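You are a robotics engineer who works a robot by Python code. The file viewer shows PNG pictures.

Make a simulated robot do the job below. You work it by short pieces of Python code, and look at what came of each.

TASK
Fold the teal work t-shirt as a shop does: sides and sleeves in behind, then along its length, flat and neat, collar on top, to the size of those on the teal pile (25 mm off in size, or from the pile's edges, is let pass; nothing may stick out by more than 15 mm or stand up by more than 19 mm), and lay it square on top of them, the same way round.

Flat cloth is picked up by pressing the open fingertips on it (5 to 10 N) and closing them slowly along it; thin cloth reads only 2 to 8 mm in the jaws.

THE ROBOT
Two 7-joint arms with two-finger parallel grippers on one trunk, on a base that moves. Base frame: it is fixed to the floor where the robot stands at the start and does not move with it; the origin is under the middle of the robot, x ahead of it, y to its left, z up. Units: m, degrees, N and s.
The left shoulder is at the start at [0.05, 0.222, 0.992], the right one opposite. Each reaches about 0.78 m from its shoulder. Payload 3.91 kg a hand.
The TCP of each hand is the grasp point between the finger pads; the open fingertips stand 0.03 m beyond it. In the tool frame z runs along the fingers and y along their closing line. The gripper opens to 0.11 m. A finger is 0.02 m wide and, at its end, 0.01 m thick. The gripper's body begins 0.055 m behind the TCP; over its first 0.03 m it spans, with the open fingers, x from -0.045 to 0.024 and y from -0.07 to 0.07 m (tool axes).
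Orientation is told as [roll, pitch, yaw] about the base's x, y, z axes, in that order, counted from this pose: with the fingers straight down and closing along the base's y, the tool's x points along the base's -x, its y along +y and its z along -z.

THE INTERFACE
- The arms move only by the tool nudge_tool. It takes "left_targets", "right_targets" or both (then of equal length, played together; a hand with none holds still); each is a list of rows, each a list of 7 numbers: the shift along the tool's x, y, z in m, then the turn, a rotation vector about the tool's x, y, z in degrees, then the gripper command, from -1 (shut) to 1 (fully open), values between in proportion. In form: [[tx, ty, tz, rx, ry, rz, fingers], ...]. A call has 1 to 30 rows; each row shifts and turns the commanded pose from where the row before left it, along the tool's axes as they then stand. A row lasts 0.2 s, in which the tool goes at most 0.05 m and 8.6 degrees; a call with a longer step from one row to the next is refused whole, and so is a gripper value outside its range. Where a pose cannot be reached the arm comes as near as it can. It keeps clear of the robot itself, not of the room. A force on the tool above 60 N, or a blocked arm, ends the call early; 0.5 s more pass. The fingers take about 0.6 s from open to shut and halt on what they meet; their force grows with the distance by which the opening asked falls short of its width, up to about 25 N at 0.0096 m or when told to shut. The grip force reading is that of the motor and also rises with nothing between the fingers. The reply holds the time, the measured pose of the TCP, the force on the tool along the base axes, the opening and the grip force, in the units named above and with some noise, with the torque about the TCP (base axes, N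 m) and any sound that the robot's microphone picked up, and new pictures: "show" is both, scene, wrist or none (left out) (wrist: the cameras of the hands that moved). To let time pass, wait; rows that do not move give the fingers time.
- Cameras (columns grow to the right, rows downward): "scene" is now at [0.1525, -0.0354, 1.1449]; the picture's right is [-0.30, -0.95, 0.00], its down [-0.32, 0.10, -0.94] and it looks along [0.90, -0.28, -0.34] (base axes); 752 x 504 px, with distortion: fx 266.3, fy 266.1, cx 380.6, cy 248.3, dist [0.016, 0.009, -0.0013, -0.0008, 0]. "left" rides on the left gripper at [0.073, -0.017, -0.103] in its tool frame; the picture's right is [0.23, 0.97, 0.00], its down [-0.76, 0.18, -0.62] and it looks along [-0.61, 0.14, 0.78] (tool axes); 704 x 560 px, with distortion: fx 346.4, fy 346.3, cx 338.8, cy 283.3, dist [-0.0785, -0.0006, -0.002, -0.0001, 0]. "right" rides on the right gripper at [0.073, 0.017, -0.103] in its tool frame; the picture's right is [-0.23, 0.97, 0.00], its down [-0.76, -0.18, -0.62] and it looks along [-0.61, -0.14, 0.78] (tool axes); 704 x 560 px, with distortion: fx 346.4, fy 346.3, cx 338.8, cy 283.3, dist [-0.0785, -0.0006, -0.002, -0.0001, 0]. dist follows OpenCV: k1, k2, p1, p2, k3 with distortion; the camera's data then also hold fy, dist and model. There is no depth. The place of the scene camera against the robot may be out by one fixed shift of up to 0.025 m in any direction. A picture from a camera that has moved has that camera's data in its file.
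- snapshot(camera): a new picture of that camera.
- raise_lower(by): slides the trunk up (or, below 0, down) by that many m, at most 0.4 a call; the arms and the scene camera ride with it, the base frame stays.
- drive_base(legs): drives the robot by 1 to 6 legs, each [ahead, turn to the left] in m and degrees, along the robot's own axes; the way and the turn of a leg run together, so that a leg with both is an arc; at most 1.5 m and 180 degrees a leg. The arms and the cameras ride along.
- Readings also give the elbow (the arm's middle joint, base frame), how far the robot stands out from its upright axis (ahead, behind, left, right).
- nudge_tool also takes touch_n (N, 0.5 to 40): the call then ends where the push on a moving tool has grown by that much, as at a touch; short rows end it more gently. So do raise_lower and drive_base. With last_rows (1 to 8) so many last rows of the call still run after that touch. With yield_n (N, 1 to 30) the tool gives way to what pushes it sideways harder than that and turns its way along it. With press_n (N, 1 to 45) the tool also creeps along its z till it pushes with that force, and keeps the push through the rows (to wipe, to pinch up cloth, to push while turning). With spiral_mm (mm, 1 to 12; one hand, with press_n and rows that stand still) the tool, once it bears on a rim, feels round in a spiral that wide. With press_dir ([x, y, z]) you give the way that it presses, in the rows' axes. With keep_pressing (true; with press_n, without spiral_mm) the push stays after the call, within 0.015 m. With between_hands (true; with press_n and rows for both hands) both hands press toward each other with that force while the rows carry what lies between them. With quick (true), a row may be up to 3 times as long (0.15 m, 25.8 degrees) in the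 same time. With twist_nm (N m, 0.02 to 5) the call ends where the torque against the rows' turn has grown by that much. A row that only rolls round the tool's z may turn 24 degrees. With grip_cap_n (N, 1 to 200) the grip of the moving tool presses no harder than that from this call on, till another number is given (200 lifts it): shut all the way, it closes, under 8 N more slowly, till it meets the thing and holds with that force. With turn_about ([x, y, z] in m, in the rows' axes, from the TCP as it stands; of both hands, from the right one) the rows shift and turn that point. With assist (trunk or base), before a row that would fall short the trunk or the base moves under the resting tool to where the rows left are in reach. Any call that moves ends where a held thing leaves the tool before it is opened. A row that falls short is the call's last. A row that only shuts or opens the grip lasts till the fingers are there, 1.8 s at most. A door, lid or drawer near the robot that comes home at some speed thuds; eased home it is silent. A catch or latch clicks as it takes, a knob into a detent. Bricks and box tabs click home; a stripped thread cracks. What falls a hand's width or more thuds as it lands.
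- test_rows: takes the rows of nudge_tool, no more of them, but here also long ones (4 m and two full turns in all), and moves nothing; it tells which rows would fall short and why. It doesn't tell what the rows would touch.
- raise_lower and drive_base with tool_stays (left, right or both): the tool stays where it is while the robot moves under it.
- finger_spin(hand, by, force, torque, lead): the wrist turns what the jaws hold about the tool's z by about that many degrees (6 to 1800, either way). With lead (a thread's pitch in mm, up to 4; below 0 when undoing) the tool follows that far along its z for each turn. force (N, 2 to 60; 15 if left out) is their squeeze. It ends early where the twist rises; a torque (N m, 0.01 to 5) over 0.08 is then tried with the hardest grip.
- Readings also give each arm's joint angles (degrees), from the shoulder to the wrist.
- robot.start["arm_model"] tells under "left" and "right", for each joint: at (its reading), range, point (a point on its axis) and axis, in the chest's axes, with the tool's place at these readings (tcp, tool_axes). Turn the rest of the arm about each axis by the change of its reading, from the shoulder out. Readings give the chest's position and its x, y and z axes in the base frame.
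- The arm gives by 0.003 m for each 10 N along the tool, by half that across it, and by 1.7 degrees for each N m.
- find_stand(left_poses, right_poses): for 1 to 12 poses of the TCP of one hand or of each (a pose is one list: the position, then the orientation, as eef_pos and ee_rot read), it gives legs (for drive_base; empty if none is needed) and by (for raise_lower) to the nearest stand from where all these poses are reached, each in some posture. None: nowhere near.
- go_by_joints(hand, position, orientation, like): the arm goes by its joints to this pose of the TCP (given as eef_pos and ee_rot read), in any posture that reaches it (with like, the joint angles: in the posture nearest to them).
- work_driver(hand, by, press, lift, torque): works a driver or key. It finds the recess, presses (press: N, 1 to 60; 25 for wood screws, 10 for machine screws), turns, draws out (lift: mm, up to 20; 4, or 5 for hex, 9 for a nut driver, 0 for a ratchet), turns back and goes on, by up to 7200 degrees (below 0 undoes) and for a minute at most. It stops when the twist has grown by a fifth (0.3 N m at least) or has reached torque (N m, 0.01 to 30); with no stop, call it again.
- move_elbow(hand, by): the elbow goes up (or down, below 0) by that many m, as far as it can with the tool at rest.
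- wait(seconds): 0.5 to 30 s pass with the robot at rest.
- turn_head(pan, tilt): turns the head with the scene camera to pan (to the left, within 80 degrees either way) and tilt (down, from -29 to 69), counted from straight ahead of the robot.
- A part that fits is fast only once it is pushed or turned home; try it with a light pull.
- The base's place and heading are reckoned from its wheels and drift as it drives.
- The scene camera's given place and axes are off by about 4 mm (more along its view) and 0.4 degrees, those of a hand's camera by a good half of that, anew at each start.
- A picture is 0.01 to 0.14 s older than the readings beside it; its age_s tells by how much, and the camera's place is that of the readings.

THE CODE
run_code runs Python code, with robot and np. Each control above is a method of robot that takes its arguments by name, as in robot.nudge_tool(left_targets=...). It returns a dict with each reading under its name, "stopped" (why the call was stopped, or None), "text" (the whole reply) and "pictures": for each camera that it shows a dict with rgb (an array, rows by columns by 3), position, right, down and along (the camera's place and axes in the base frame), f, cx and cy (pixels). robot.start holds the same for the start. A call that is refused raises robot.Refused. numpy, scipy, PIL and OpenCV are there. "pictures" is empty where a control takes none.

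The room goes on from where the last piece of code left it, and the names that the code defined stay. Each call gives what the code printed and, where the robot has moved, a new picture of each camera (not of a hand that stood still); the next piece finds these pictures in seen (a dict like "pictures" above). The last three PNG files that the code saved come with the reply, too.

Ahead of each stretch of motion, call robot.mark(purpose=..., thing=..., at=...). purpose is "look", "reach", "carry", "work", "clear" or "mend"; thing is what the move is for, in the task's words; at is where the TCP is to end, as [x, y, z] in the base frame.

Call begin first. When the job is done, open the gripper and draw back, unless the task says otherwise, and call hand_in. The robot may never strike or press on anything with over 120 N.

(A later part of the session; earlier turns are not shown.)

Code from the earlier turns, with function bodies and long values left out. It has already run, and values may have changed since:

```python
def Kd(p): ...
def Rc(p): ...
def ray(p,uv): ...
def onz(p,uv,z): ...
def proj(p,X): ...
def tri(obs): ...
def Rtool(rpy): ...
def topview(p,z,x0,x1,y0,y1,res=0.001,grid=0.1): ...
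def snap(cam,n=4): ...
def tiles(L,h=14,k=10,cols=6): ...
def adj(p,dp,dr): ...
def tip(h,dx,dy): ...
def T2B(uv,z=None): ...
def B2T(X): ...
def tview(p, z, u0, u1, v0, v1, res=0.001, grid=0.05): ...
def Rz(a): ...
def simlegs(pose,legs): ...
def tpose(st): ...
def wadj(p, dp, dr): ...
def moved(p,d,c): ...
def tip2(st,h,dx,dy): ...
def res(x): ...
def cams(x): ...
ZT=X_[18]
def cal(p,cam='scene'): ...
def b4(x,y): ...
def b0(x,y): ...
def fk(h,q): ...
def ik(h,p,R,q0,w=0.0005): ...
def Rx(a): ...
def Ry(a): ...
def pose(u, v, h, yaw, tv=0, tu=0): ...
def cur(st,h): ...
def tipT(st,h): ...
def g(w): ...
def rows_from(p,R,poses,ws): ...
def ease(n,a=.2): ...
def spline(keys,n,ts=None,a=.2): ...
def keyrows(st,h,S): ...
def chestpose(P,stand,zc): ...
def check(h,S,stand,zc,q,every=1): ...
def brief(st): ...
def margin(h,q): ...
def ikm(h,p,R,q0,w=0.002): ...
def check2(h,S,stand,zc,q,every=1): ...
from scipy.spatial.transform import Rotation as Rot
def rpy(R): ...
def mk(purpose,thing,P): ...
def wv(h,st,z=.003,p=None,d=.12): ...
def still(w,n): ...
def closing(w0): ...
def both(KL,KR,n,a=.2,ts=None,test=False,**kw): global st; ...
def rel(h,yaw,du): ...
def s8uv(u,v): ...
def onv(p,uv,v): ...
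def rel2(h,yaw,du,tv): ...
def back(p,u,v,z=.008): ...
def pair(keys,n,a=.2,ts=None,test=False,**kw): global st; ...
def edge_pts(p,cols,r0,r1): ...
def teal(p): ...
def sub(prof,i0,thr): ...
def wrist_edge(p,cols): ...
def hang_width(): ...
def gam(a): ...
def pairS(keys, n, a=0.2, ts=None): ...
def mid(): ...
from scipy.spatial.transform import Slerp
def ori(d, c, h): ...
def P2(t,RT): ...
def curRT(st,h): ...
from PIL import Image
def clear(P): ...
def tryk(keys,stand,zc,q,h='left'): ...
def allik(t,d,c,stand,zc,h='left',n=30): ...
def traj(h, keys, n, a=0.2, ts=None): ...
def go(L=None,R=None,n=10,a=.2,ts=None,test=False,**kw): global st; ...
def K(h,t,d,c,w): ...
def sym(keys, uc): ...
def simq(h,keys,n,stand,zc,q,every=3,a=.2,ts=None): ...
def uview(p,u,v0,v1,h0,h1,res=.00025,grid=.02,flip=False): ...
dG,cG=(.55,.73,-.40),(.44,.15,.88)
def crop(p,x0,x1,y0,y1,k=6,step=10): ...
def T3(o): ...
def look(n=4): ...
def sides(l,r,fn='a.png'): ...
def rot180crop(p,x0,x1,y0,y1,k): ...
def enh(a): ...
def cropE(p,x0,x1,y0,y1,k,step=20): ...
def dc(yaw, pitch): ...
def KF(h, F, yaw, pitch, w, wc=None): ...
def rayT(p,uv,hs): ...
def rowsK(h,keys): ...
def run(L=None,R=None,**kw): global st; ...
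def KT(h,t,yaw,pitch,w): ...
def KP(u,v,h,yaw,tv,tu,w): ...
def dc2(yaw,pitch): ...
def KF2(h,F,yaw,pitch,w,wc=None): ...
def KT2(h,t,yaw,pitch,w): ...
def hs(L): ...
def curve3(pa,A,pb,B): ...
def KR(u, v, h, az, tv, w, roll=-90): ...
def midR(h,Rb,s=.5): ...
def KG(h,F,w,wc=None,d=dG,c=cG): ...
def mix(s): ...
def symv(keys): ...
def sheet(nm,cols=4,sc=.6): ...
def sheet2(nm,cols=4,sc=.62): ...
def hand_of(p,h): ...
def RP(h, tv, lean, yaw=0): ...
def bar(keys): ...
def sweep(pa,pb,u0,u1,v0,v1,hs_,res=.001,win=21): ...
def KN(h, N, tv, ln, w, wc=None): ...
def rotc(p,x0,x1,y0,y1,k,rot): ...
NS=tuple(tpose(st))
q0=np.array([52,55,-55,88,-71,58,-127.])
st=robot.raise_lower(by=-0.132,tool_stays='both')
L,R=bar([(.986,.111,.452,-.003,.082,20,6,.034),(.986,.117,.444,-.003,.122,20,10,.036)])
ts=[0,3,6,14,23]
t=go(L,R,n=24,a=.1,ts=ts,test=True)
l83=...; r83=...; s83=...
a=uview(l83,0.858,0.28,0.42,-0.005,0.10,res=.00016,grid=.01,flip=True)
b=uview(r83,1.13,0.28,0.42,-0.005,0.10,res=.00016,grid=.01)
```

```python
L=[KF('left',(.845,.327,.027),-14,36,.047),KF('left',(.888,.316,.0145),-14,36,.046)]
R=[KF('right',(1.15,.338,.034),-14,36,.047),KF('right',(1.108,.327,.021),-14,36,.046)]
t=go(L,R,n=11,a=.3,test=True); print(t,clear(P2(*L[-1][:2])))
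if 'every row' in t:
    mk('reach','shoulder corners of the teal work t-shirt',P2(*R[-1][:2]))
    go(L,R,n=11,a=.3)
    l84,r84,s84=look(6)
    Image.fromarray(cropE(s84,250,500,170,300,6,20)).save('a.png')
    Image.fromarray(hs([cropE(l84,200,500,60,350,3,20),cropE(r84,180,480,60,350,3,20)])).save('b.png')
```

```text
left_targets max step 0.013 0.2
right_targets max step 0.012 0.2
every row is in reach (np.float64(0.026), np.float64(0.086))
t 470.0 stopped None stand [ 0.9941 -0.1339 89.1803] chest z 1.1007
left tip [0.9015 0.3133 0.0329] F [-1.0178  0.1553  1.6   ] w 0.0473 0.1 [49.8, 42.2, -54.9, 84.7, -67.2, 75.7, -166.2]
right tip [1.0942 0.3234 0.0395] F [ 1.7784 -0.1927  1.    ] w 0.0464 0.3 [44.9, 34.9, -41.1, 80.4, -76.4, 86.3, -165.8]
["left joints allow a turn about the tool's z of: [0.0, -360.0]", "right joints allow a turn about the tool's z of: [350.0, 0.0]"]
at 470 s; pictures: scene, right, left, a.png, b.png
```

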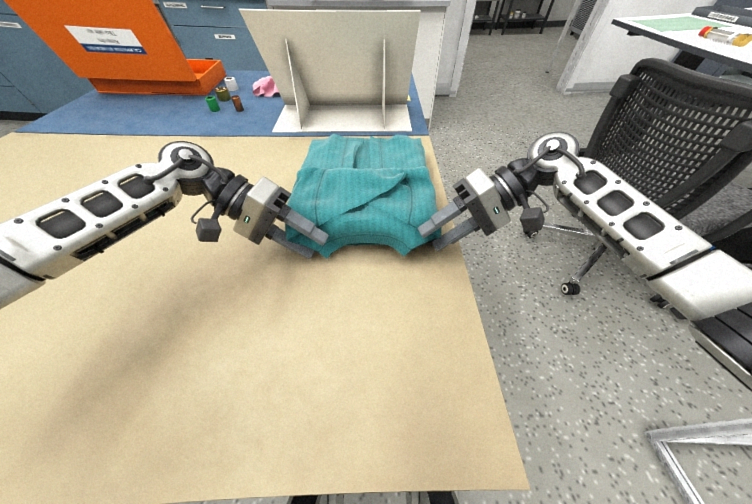

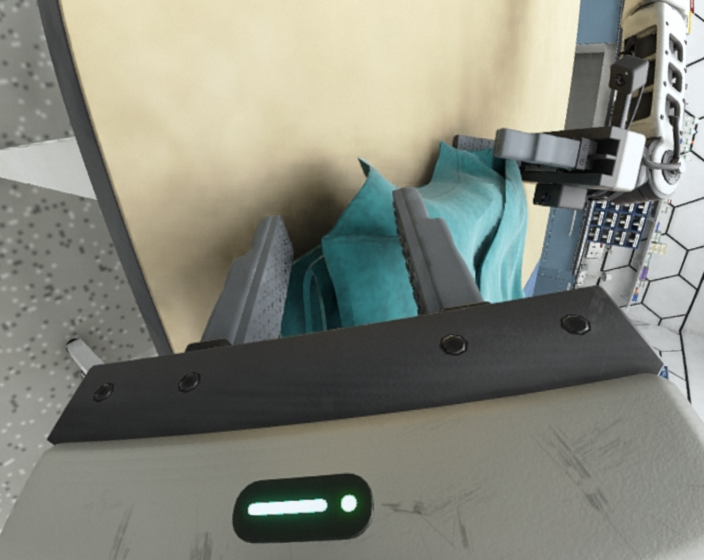

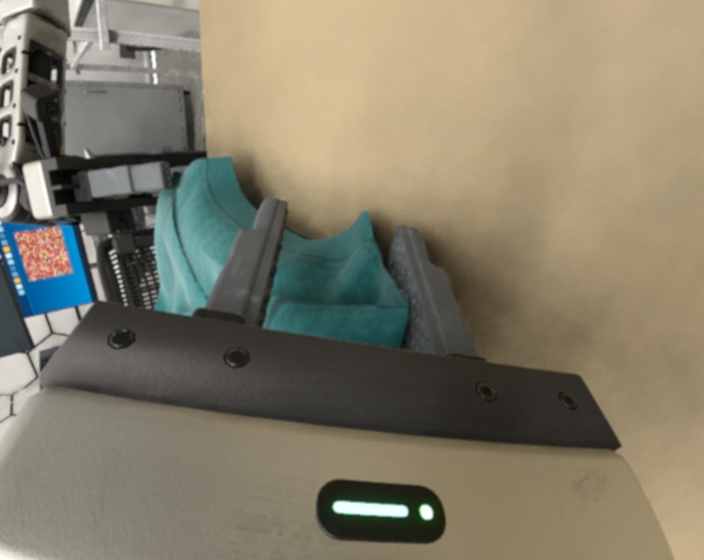

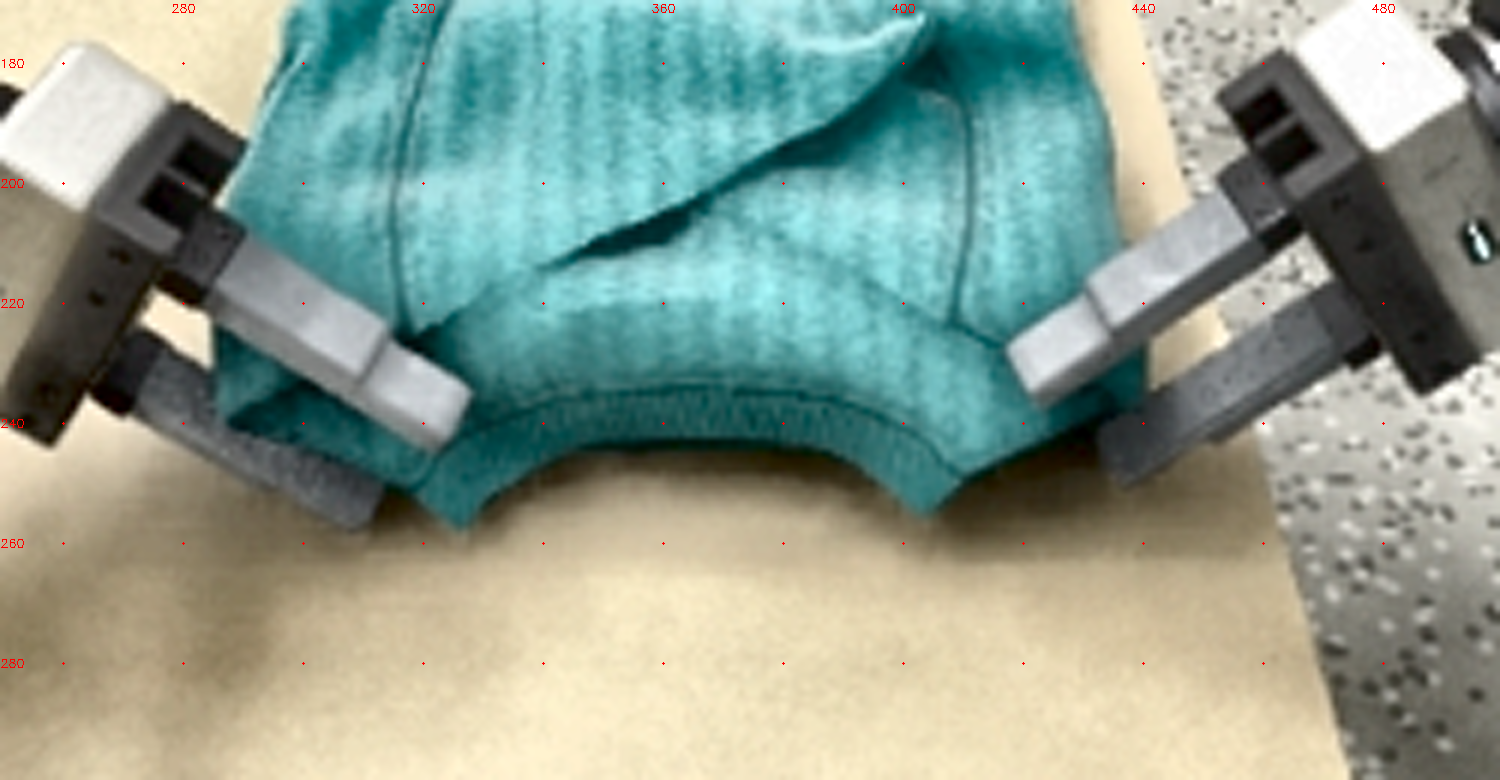

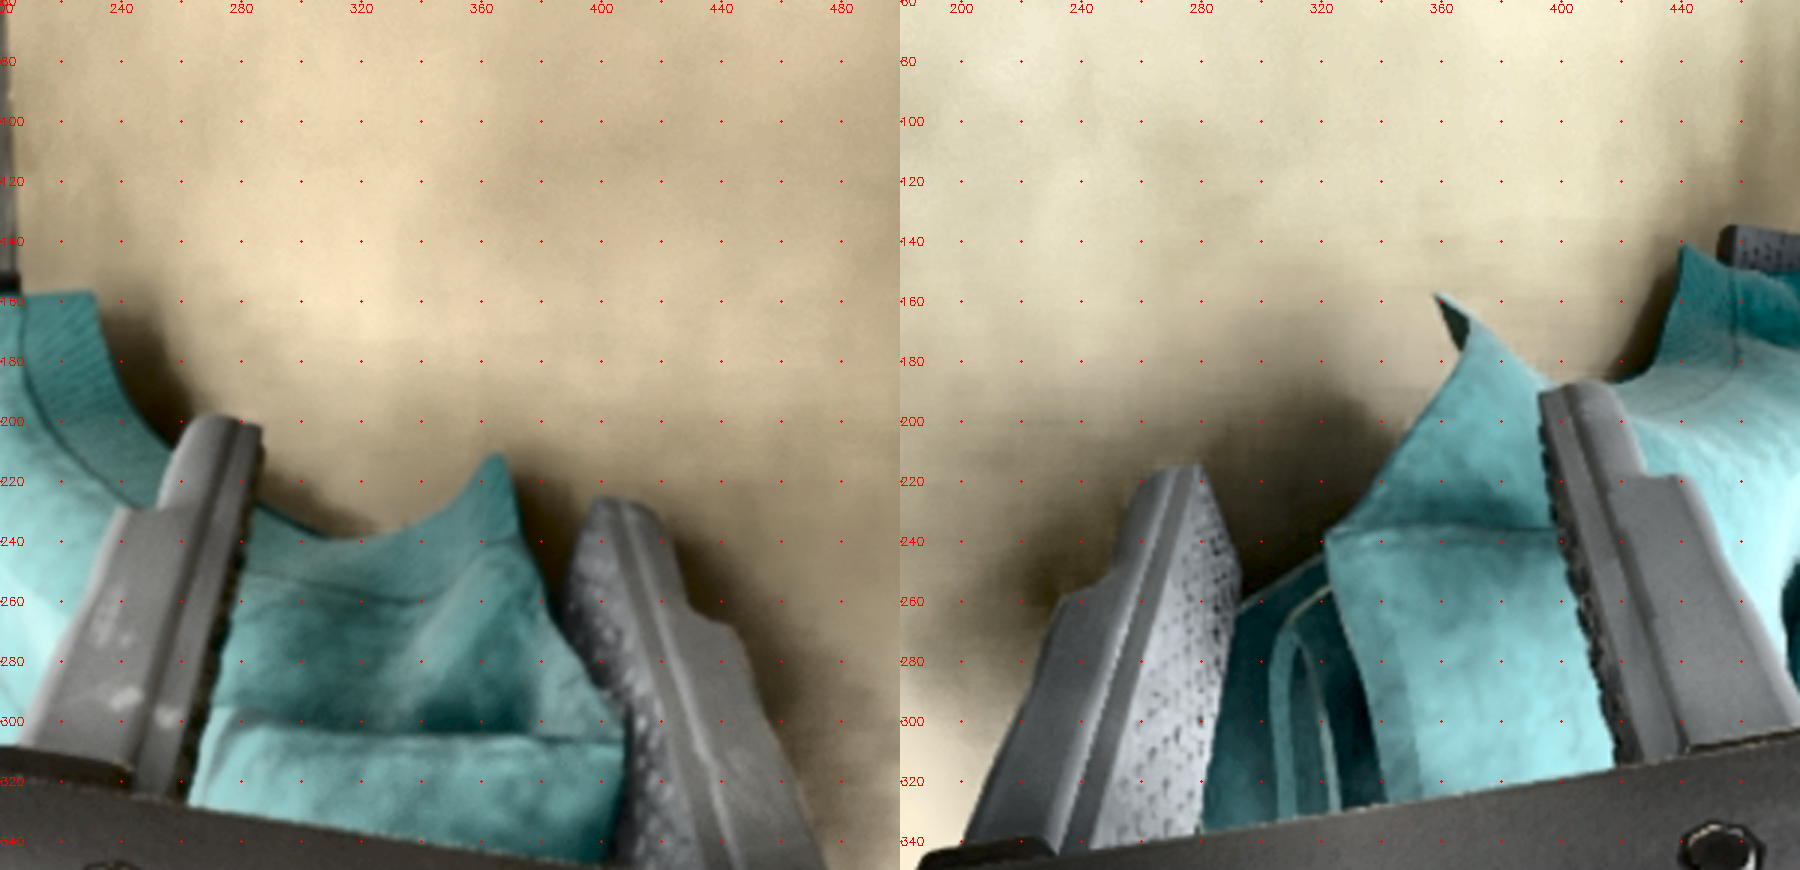

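```python
Image.fromarray(np.hstack([enh(gam(tview(p,ZT+0.04,0.80,1.2,0.26,0.74,res=0.0005,grid=.02))) for p in (s83,s84)])).save('a.png')
a=uview(r83,1.13,0.28,0.42,-0.005,0.10,res=.00016,grid=.01); b=uview(r84,1.115,0.28,0.42,-0.005,0.10,res=.00016,grid=.01)
Image.fromarray(np.hstack([enh(a),enh(b)])).save('b.png')
print('R corner',T3([(r84,(321.5,238)),(s84,(439.5,233))]))
print('R tip',T3([(r84,(358,157.5)),(s84,(403.5,256))]))
print('L tip',T3([(l84,(365,211)),(s84,(326,258))]))
print('L corner',T3([(l84,(407,306)),(s84,(286,240))]))
```

```text
R corner (array([1.1134, 0.3263, 0.0497]), [0.0035, 0.0035])
R tip (array([1.0501, 0.3045, 0.0203]), [0.0007, 0.0007])
L tip (array([0.9109, 0.3104, 0.0087]), [0.0002, 0.0002])
L corner (array([0.847 , 0.3203, 0.0467]), [0.0001, 0.0001])
at 470 s; pictures: a.png, b.png
```

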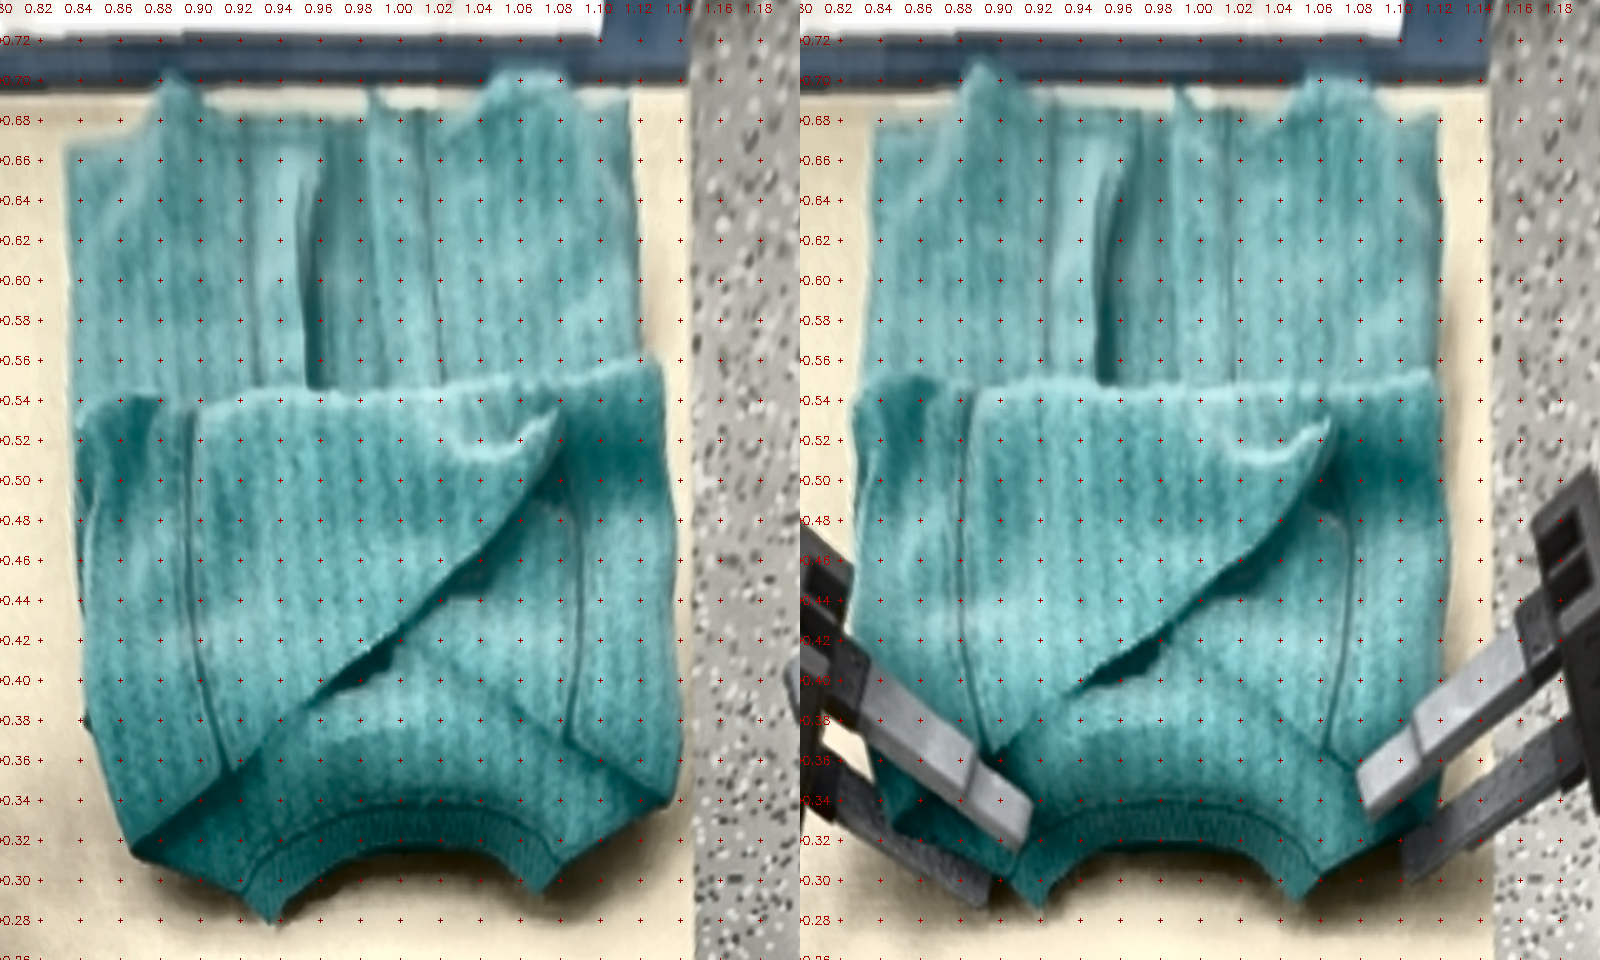

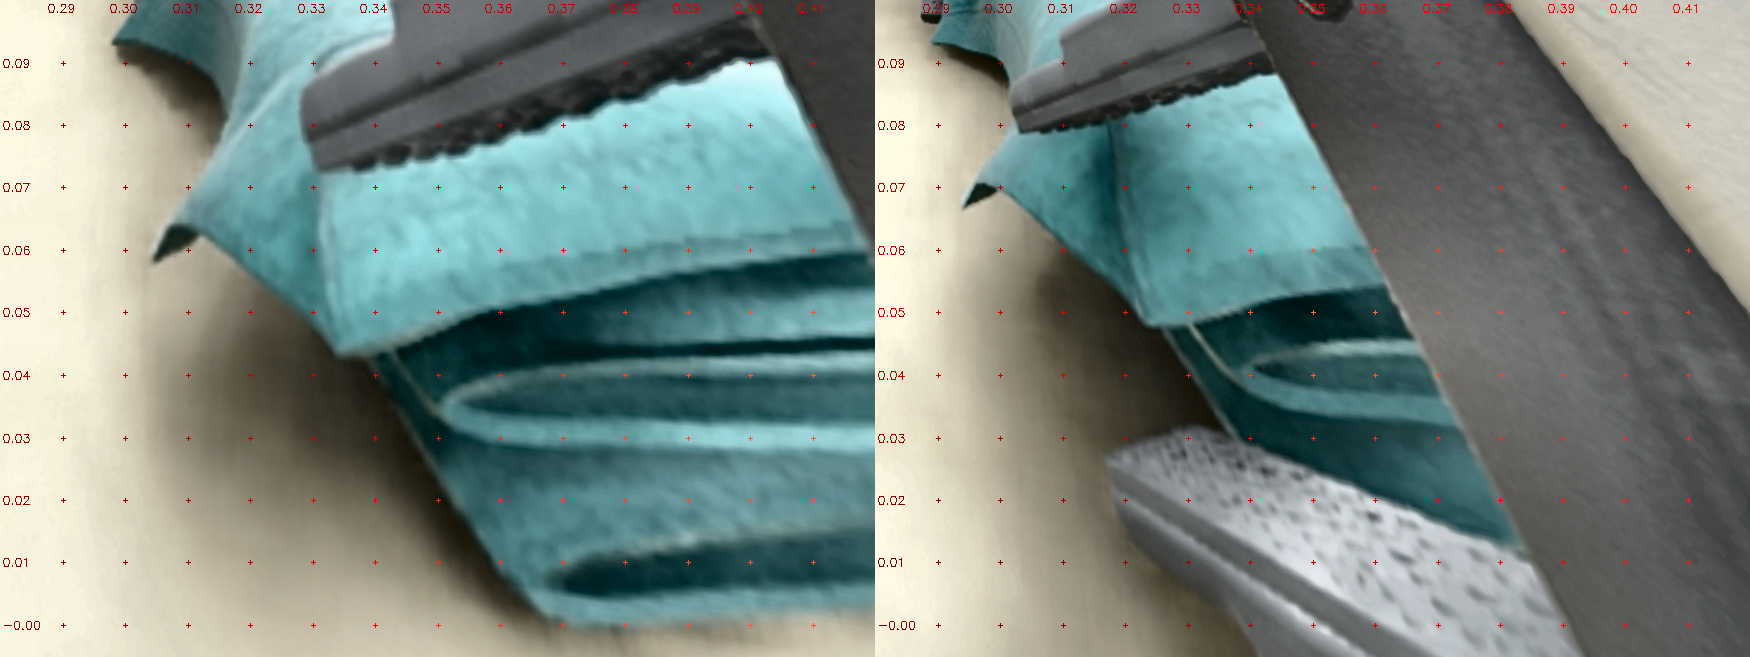

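```python
R=[KF('right',(1.11,.315,.021),-9,36,.046),KF('right',(1.10,.309,.02),-6,36,.046),KF('right',(1.08,.310,.019),-5,36,.046)]
t=go(None,R,n=8,a=.3,test=True); print(t)
if 'every row' in t:
    mk('reach','shoulder corners of the teal work t-shirt',P2(*R[-1][:2]))
    go(None,R,n=8,a=.3)
    l85,r85,s85=look(6)
    Image.fromarray(cropE(s85,250,500,170,300,6,20)).save('a.png')
    Image.fromarray(hs([cropE(l85,200,500,60,350,3,20),cropE(r85,180,480,60,350,3,20)])).save('b.png')
```

```text
right_targets max step 0.009 2.2
every row is in reach
t 472.2 stopped None stand [ 0.9941 -0.1339 89.1803] chest z 1.1007
left tip [0.9012 0.3134 0.0328] F [-1.1115  0.1205  1.5   ] w 0.0473 0.0 [49.8, 42.2, -54.9, 84.7, -67.2, 75.7, -166.2]
right tip [1.0666 0.3091 0.0377] F [2.6114 0.4368 1.5   ] w 0.0464 0.1 [39.1, 37.5, -40.8, 92.9, -80.9, 75.1, -152.9]
["right joints allow a turn about the tool's z of: [330.0, -20.0]"]
at 472 s; pictures: scene, right, a.png, b.png
```

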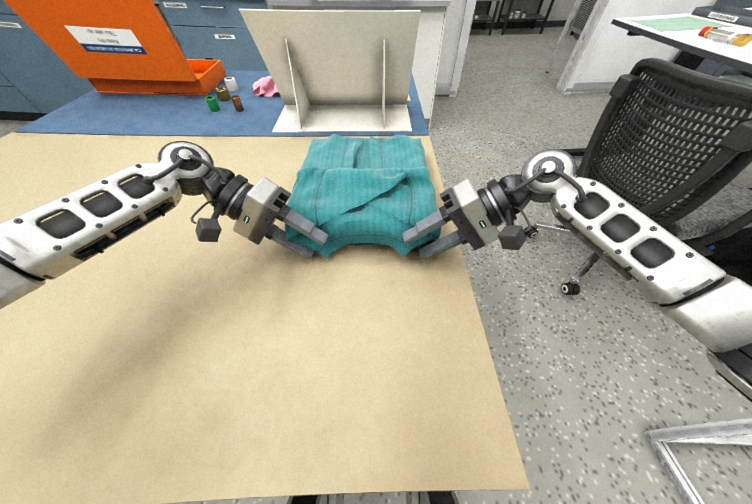

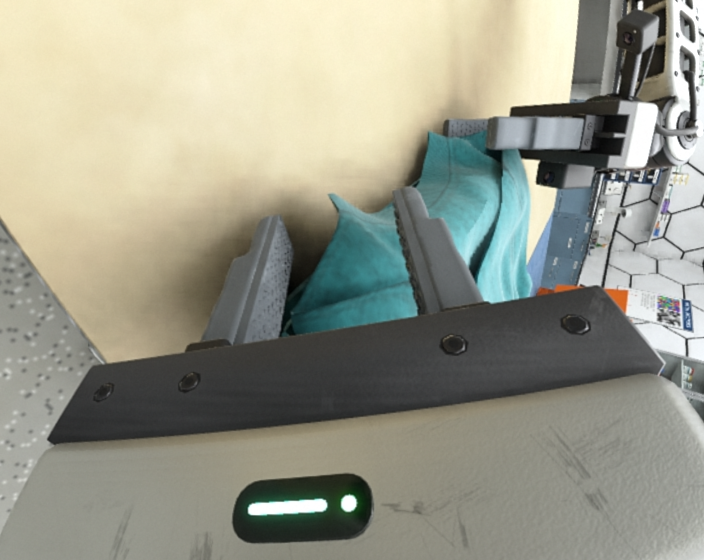

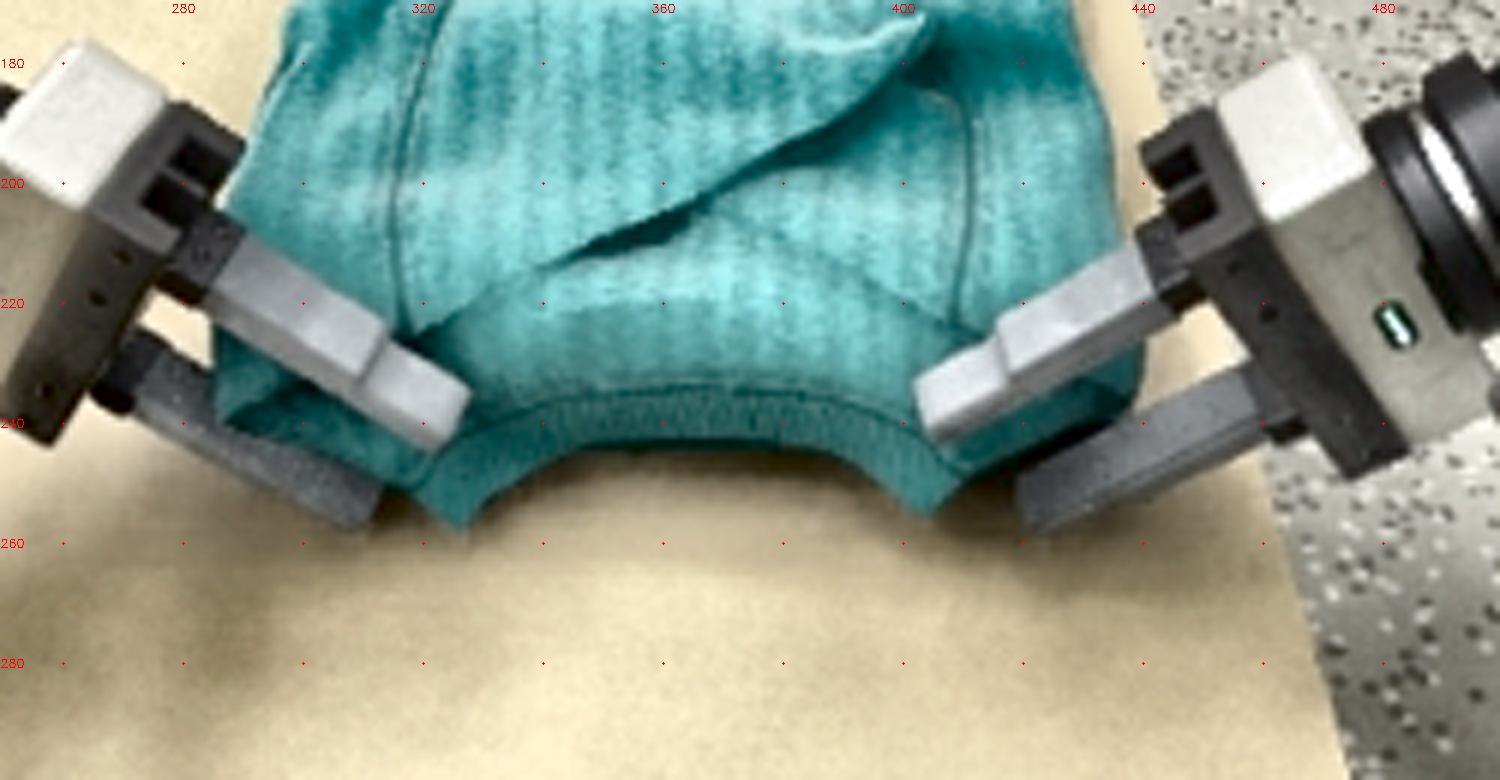

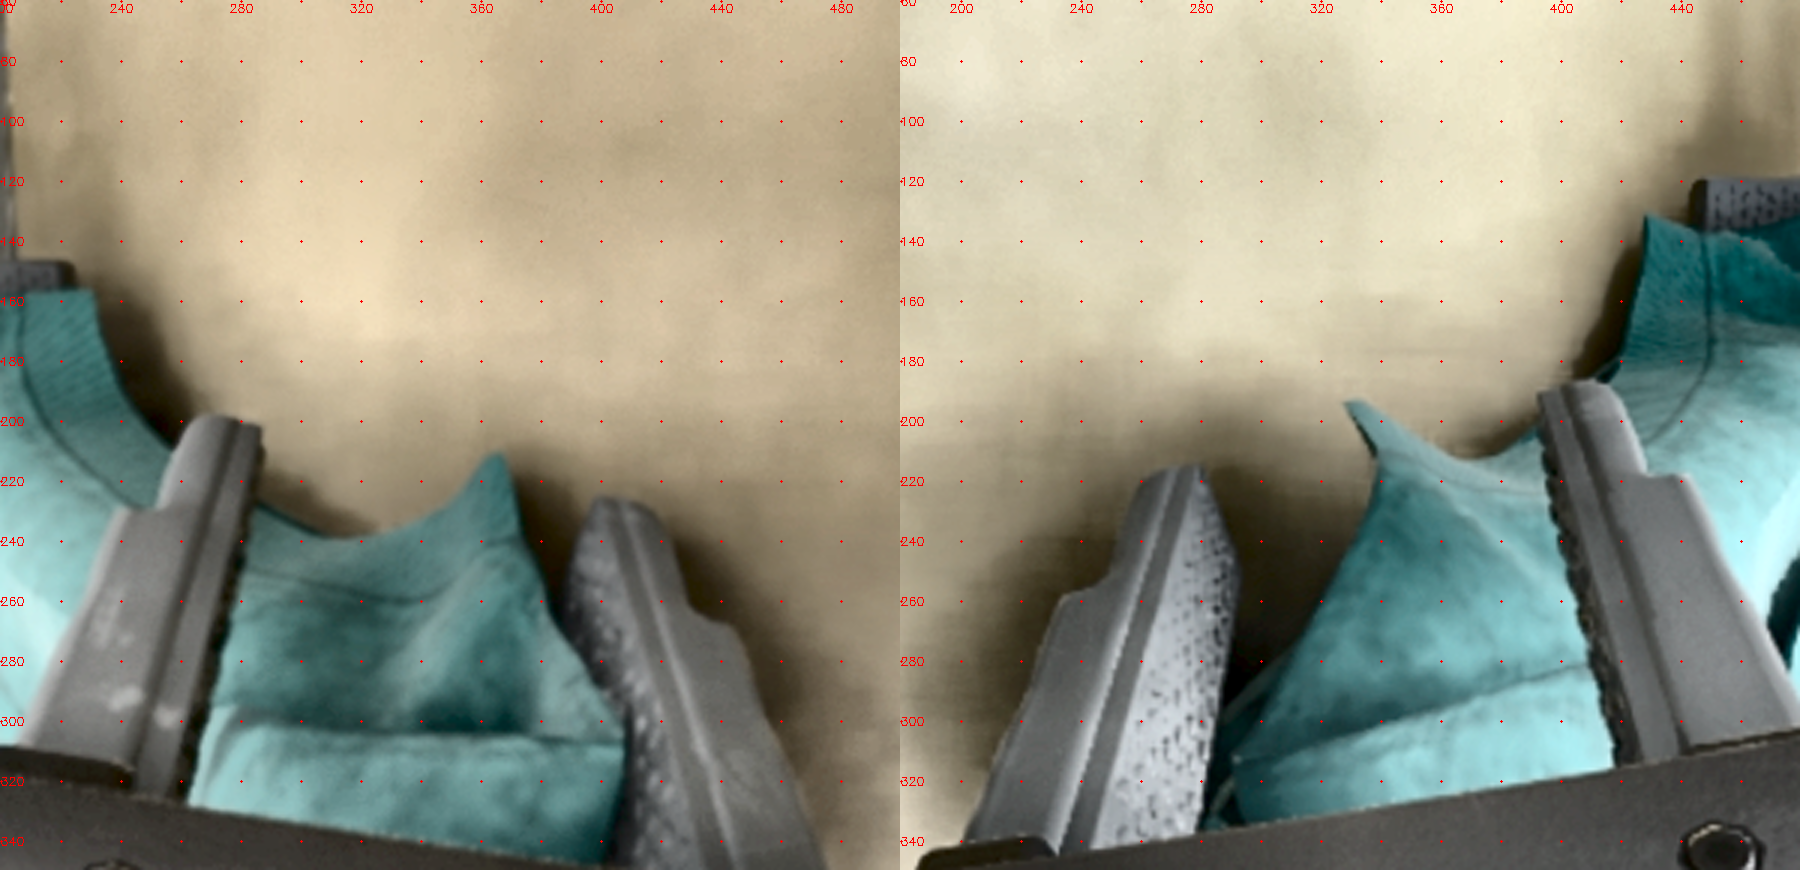

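```python
L=[KF('left',(.886,.319,.018),-14,36,.046),KF('left',(.879,.324,.04),-13,36,.044),KF('left',(.878,.333,.049),-12,36,.04)]
R=[KF('right',(1.078,.316,.02),-3,36,.046),KF('right',(1.078,.318,.042),-3,36,.044),KF('right',(1.08,.334,.050),-8,36,.04)]
ts=[0,2,6,10]
t=go(L,R,n=11,a=.2,ts=ts,test=True); print(t)
if 'every row' in t:
    mk('reach','shoulder corners of the teal work t-shirt',P2(*R[-1][:2]))
    go(L,R,n=11,a=.2,ts=ts)
    l86,r86,s86=look(6)
    Image.fromarray(cropE(s86,250,500,150,280,6,20)).save('a.png')
    Image.fromarray(hs([cropE(l86,200,500,60,350,3,20),cropE(r86,180,480,60,350,3,20)])).save('b.png')
```

```text
left_targets max step 0.008 0.3
right_targets max step 0.008 1.4
every row is in reach
t 474.7 stopped None stand [ 0.9941 -0.1339 89.1803] chest z 1.1007
left tip [0.8896 0.3302 0.0646] F [-0.0723 -0.6669  1.    ] w 0.0414 0.0 [53.1, 42.8, -53.2, 83.4, -65.8, 78.2, -163.9]
right tip [1.0689 0.3319 0.066 ] F [ 0.3134 -0.8437  1.7   ] w 0.0405 0.0 [45.9, 34.4, -40.8, 85.8, -78.3, 81.2, -155.3]
["left joints allow a turn about the tool's z of: [10.0, -360.0]", "right joints allow a turn about the tool's z of: [360.0, -10.0]"]
at 475 s; pictures: scene, right, left, a.png, b.png
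```

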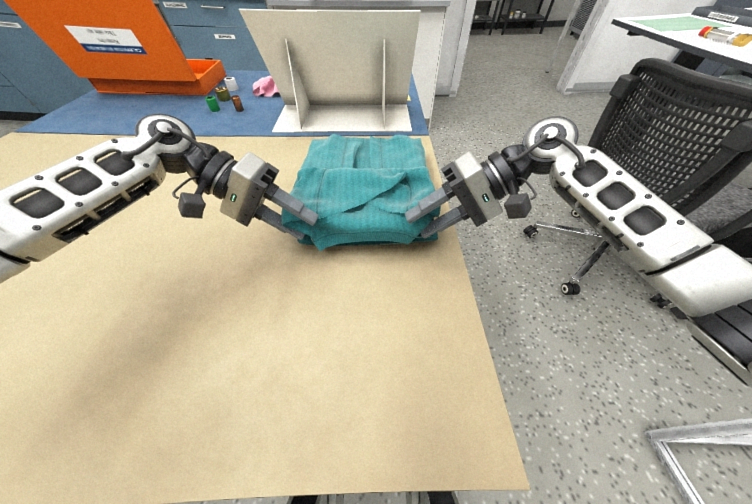

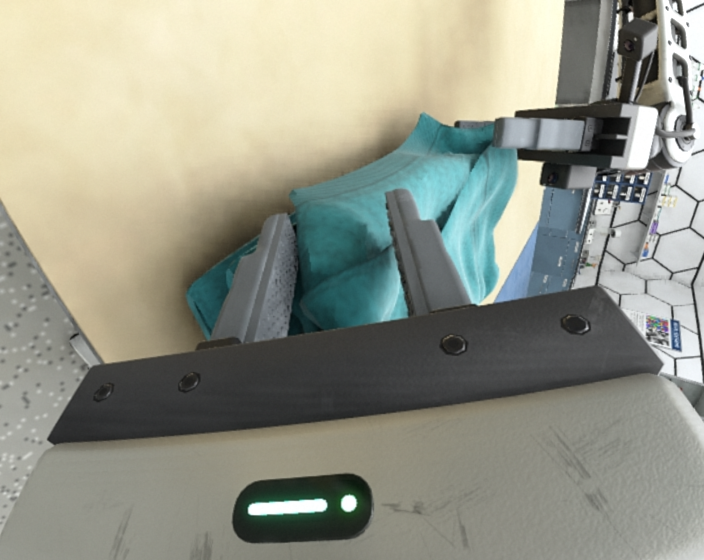

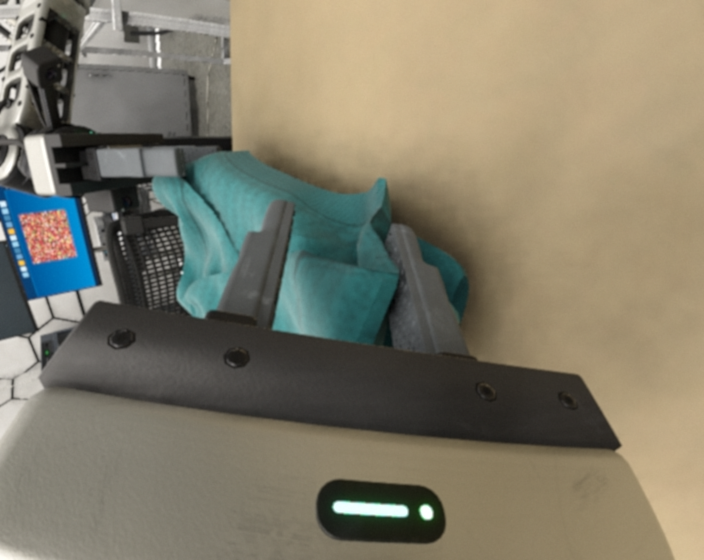

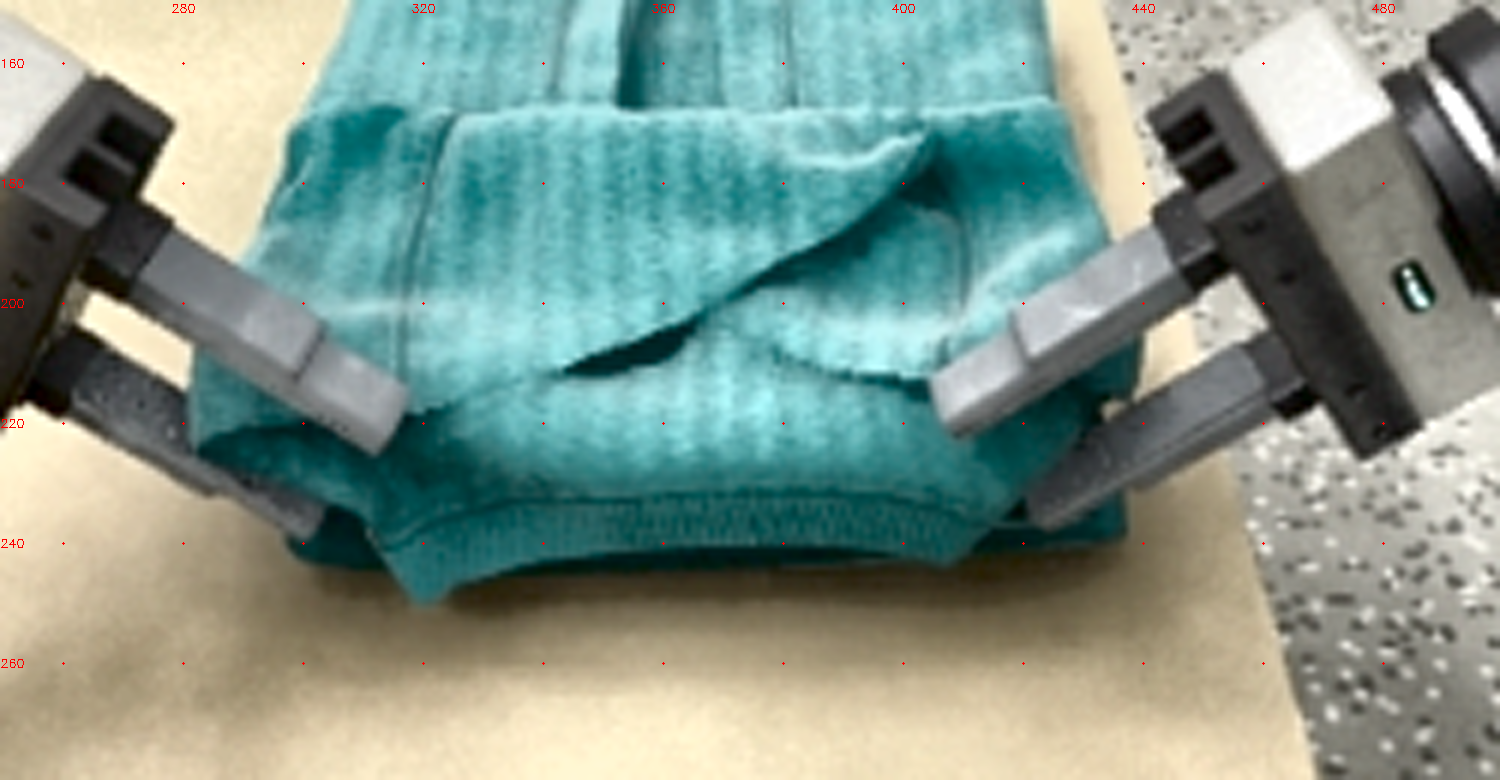

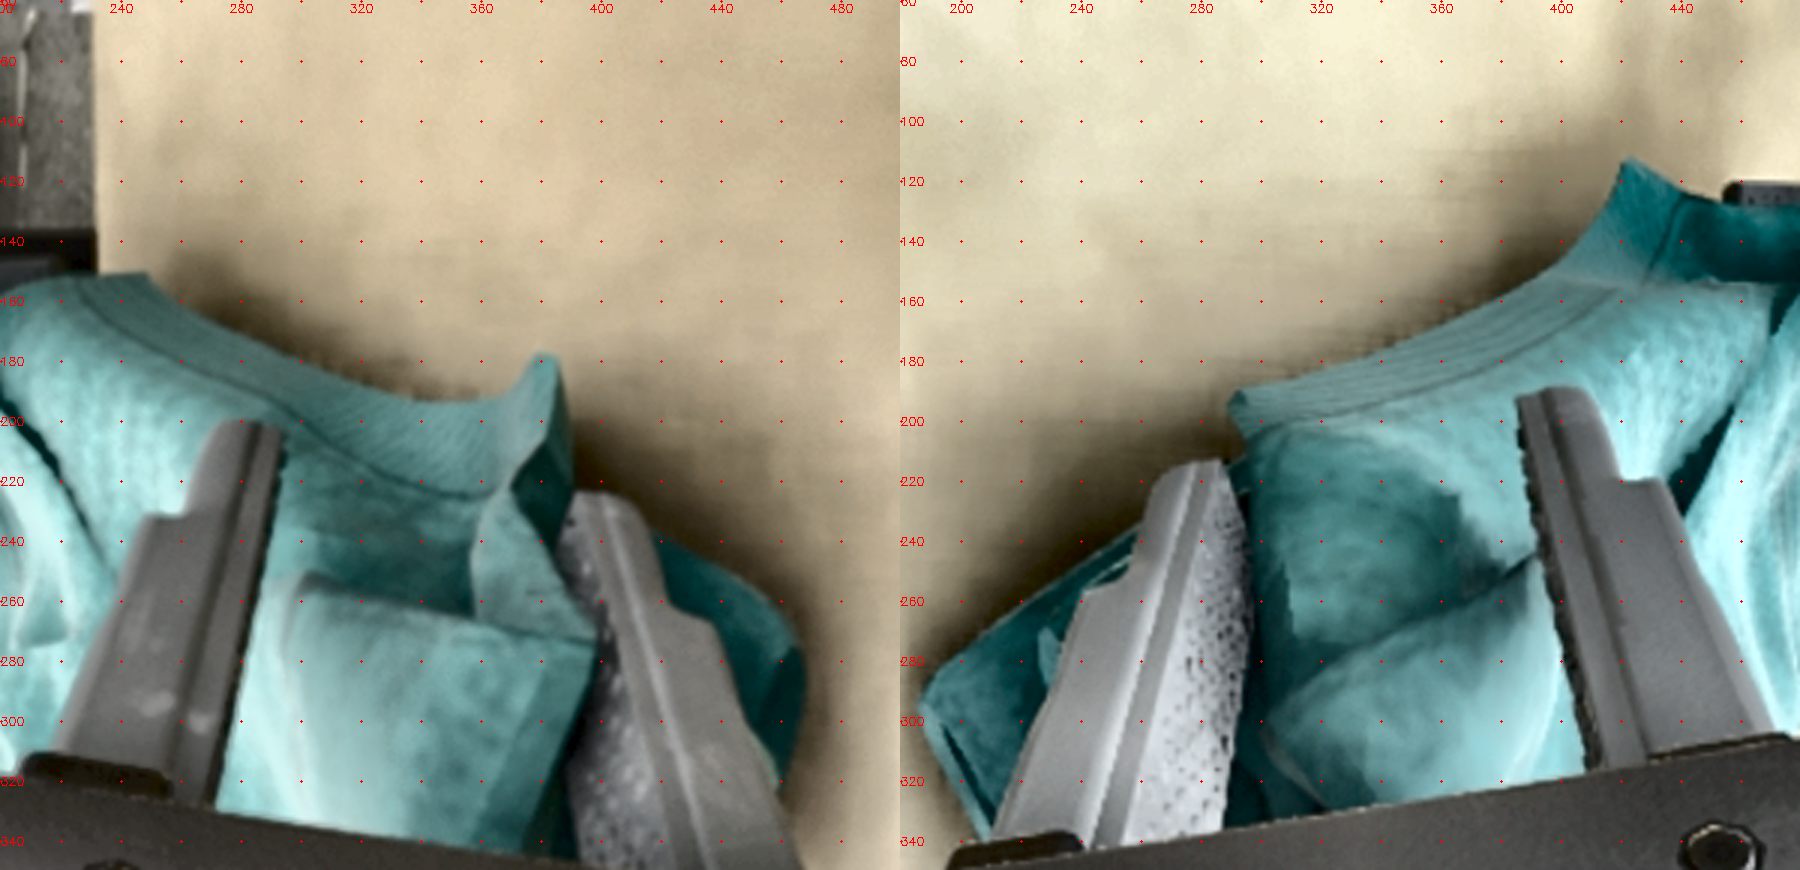

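```python
import linecache, inspect
ks=[k for k in linecache.cache if k.startswith('code')]
print(len(ks), ks[-5:])
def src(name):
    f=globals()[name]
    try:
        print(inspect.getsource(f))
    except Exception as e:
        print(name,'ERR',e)
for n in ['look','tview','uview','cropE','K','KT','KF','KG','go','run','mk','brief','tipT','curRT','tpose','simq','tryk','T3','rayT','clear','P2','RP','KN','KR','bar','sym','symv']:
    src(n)
```

```text
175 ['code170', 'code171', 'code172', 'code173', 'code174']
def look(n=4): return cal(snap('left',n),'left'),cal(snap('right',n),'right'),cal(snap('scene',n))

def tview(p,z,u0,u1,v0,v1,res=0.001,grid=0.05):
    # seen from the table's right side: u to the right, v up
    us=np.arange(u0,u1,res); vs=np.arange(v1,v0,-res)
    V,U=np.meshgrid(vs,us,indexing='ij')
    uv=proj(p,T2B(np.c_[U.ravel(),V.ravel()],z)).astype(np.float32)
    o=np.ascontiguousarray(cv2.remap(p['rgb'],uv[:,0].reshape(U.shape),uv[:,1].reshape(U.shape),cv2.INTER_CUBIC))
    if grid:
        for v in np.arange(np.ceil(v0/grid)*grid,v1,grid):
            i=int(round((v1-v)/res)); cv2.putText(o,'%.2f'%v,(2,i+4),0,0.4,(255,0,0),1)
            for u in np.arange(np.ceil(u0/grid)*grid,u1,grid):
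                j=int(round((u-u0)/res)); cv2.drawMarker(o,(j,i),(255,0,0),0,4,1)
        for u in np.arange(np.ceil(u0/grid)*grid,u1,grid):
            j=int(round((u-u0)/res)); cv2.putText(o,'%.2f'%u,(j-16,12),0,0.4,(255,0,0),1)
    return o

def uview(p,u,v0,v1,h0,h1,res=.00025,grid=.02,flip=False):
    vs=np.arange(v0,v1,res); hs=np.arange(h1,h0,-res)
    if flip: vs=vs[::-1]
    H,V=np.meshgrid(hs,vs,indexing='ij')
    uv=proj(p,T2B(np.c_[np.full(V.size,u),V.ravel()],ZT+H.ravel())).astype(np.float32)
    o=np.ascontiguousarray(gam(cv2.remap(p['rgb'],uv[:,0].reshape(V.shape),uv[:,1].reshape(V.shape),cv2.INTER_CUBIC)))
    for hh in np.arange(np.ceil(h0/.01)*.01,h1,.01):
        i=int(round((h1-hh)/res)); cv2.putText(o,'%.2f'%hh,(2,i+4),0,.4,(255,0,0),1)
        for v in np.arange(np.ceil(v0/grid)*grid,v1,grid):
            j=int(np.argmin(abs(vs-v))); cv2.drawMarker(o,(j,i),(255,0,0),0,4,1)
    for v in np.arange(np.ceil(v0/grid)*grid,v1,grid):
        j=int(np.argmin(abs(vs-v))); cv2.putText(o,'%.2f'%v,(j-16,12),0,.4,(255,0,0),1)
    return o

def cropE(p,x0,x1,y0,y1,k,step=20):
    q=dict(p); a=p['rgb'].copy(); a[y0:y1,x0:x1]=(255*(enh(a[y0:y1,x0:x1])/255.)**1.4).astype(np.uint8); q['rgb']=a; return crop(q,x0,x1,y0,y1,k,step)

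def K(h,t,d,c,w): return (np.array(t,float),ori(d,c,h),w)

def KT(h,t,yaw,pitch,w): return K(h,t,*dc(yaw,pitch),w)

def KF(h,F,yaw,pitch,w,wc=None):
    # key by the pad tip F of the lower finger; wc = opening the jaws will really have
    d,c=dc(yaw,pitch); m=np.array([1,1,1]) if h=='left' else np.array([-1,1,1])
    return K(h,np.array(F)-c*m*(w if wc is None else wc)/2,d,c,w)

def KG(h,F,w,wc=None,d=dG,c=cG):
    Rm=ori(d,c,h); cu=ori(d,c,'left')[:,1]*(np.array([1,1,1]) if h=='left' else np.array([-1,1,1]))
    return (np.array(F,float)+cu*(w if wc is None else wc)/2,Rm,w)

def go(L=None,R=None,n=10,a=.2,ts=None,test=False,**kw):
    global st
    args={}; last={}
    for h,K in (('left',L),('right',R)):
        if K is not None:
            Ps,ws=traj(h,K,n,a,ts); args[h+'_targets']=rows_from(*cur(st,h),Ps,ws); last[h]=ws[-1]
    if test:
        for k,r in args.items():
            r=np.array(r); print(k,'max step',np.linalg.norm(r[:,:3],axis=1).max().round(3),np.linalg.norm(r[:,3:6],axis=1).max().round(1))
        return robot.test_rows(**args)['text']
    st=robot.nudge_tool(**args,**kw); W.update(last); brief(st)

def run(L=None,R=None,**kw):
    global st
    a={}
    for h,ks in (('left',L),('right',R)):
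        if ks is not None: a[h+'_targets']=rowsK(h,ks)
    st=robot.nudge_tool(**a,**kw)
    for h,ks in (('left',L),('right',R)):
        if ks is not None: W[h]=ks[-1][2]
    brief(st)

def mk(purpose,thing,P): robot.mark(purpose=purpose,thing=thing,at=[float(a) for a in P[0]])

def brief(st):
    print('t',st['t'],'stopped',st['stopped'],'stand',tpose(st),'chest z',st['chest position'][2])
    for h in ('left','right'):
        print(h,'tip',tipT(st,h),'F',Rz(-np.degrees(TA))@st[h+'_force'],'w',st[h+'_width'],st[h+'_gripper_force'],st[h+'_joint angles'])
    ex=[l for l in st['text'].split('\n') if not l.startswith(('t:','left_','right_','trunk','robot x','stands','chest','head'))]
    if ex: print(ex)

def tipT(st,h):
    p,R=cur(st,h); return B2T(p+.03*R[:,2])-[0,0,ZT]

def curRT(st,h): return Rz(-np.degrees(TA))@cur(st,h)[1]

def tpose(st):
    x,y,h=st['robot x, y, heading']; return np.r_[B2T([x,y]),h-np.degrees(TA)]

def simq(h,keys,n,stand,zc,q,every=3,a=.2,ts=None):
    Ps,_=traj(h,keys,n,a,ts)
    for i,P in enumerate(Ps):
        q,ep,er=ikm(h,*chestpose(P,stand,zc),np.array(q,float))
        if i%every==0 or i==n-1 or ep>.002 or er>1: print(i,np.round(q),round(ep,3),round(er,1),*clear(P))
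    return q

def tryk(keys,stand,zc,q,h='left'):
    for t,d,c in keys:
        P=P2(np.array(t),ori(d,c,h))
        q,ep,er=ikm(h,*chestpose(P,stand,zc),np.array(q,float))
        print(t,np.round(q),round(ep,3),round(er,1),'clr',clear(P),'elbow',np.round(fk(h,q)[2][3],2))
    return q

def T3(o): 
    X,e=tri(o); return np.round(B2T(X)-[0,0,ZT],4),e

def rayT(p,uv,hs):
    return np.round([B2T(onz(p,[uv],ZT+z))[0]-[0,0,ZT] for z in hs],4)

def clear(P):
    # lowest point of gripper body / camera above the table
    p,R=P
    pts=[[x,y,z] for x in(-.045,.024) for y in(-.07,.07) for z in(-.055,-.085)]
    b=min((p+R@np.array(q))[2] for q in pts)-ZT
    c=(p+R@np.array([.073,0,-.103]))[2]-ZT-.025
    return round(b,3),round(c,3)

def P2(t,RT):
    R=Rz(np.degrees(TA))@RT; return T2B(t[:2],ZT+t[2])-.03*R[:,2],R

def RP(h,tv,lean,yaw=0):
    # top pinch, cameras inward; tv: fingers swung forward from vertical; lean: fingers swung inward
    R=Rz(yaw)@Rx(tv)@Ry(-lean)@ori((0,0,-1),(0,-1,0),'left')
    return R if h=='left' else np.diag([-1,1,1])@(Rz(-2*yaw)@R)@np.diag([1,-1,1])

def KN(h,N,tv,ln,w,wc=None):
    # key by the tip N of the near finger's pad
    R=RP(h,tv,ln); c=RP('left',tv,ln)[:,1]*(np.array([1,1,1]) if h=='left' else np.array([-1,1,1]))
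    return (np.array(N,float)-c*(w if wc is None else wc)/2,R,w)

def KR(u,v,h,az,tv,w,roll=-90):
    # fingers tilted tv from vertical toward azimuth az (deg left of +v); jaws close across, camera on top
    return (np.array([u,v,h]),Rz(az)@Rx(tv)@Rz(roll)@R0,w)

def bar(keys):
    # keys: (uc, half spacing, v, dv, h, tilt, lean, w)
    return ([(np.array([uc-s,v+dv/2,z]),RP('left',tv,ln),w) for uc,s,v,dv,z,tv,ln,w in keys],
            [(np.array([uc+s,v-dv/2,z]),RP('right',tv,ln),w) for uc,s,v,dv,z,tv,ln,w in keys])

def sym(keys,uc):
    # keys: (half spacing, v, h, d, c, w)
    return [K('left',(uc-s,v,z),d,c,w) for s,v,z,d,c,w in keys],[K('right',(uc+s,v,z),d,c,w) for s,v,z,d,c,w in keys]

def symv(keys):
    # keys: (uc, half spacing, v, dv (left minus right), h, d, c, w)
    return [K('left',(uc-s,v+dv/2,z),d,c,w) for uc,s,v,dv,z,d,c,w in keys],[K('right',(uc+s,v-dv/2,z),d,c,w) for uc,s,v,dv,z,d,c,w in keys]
at 475 s; pictures: none, as the robot has not moved
```

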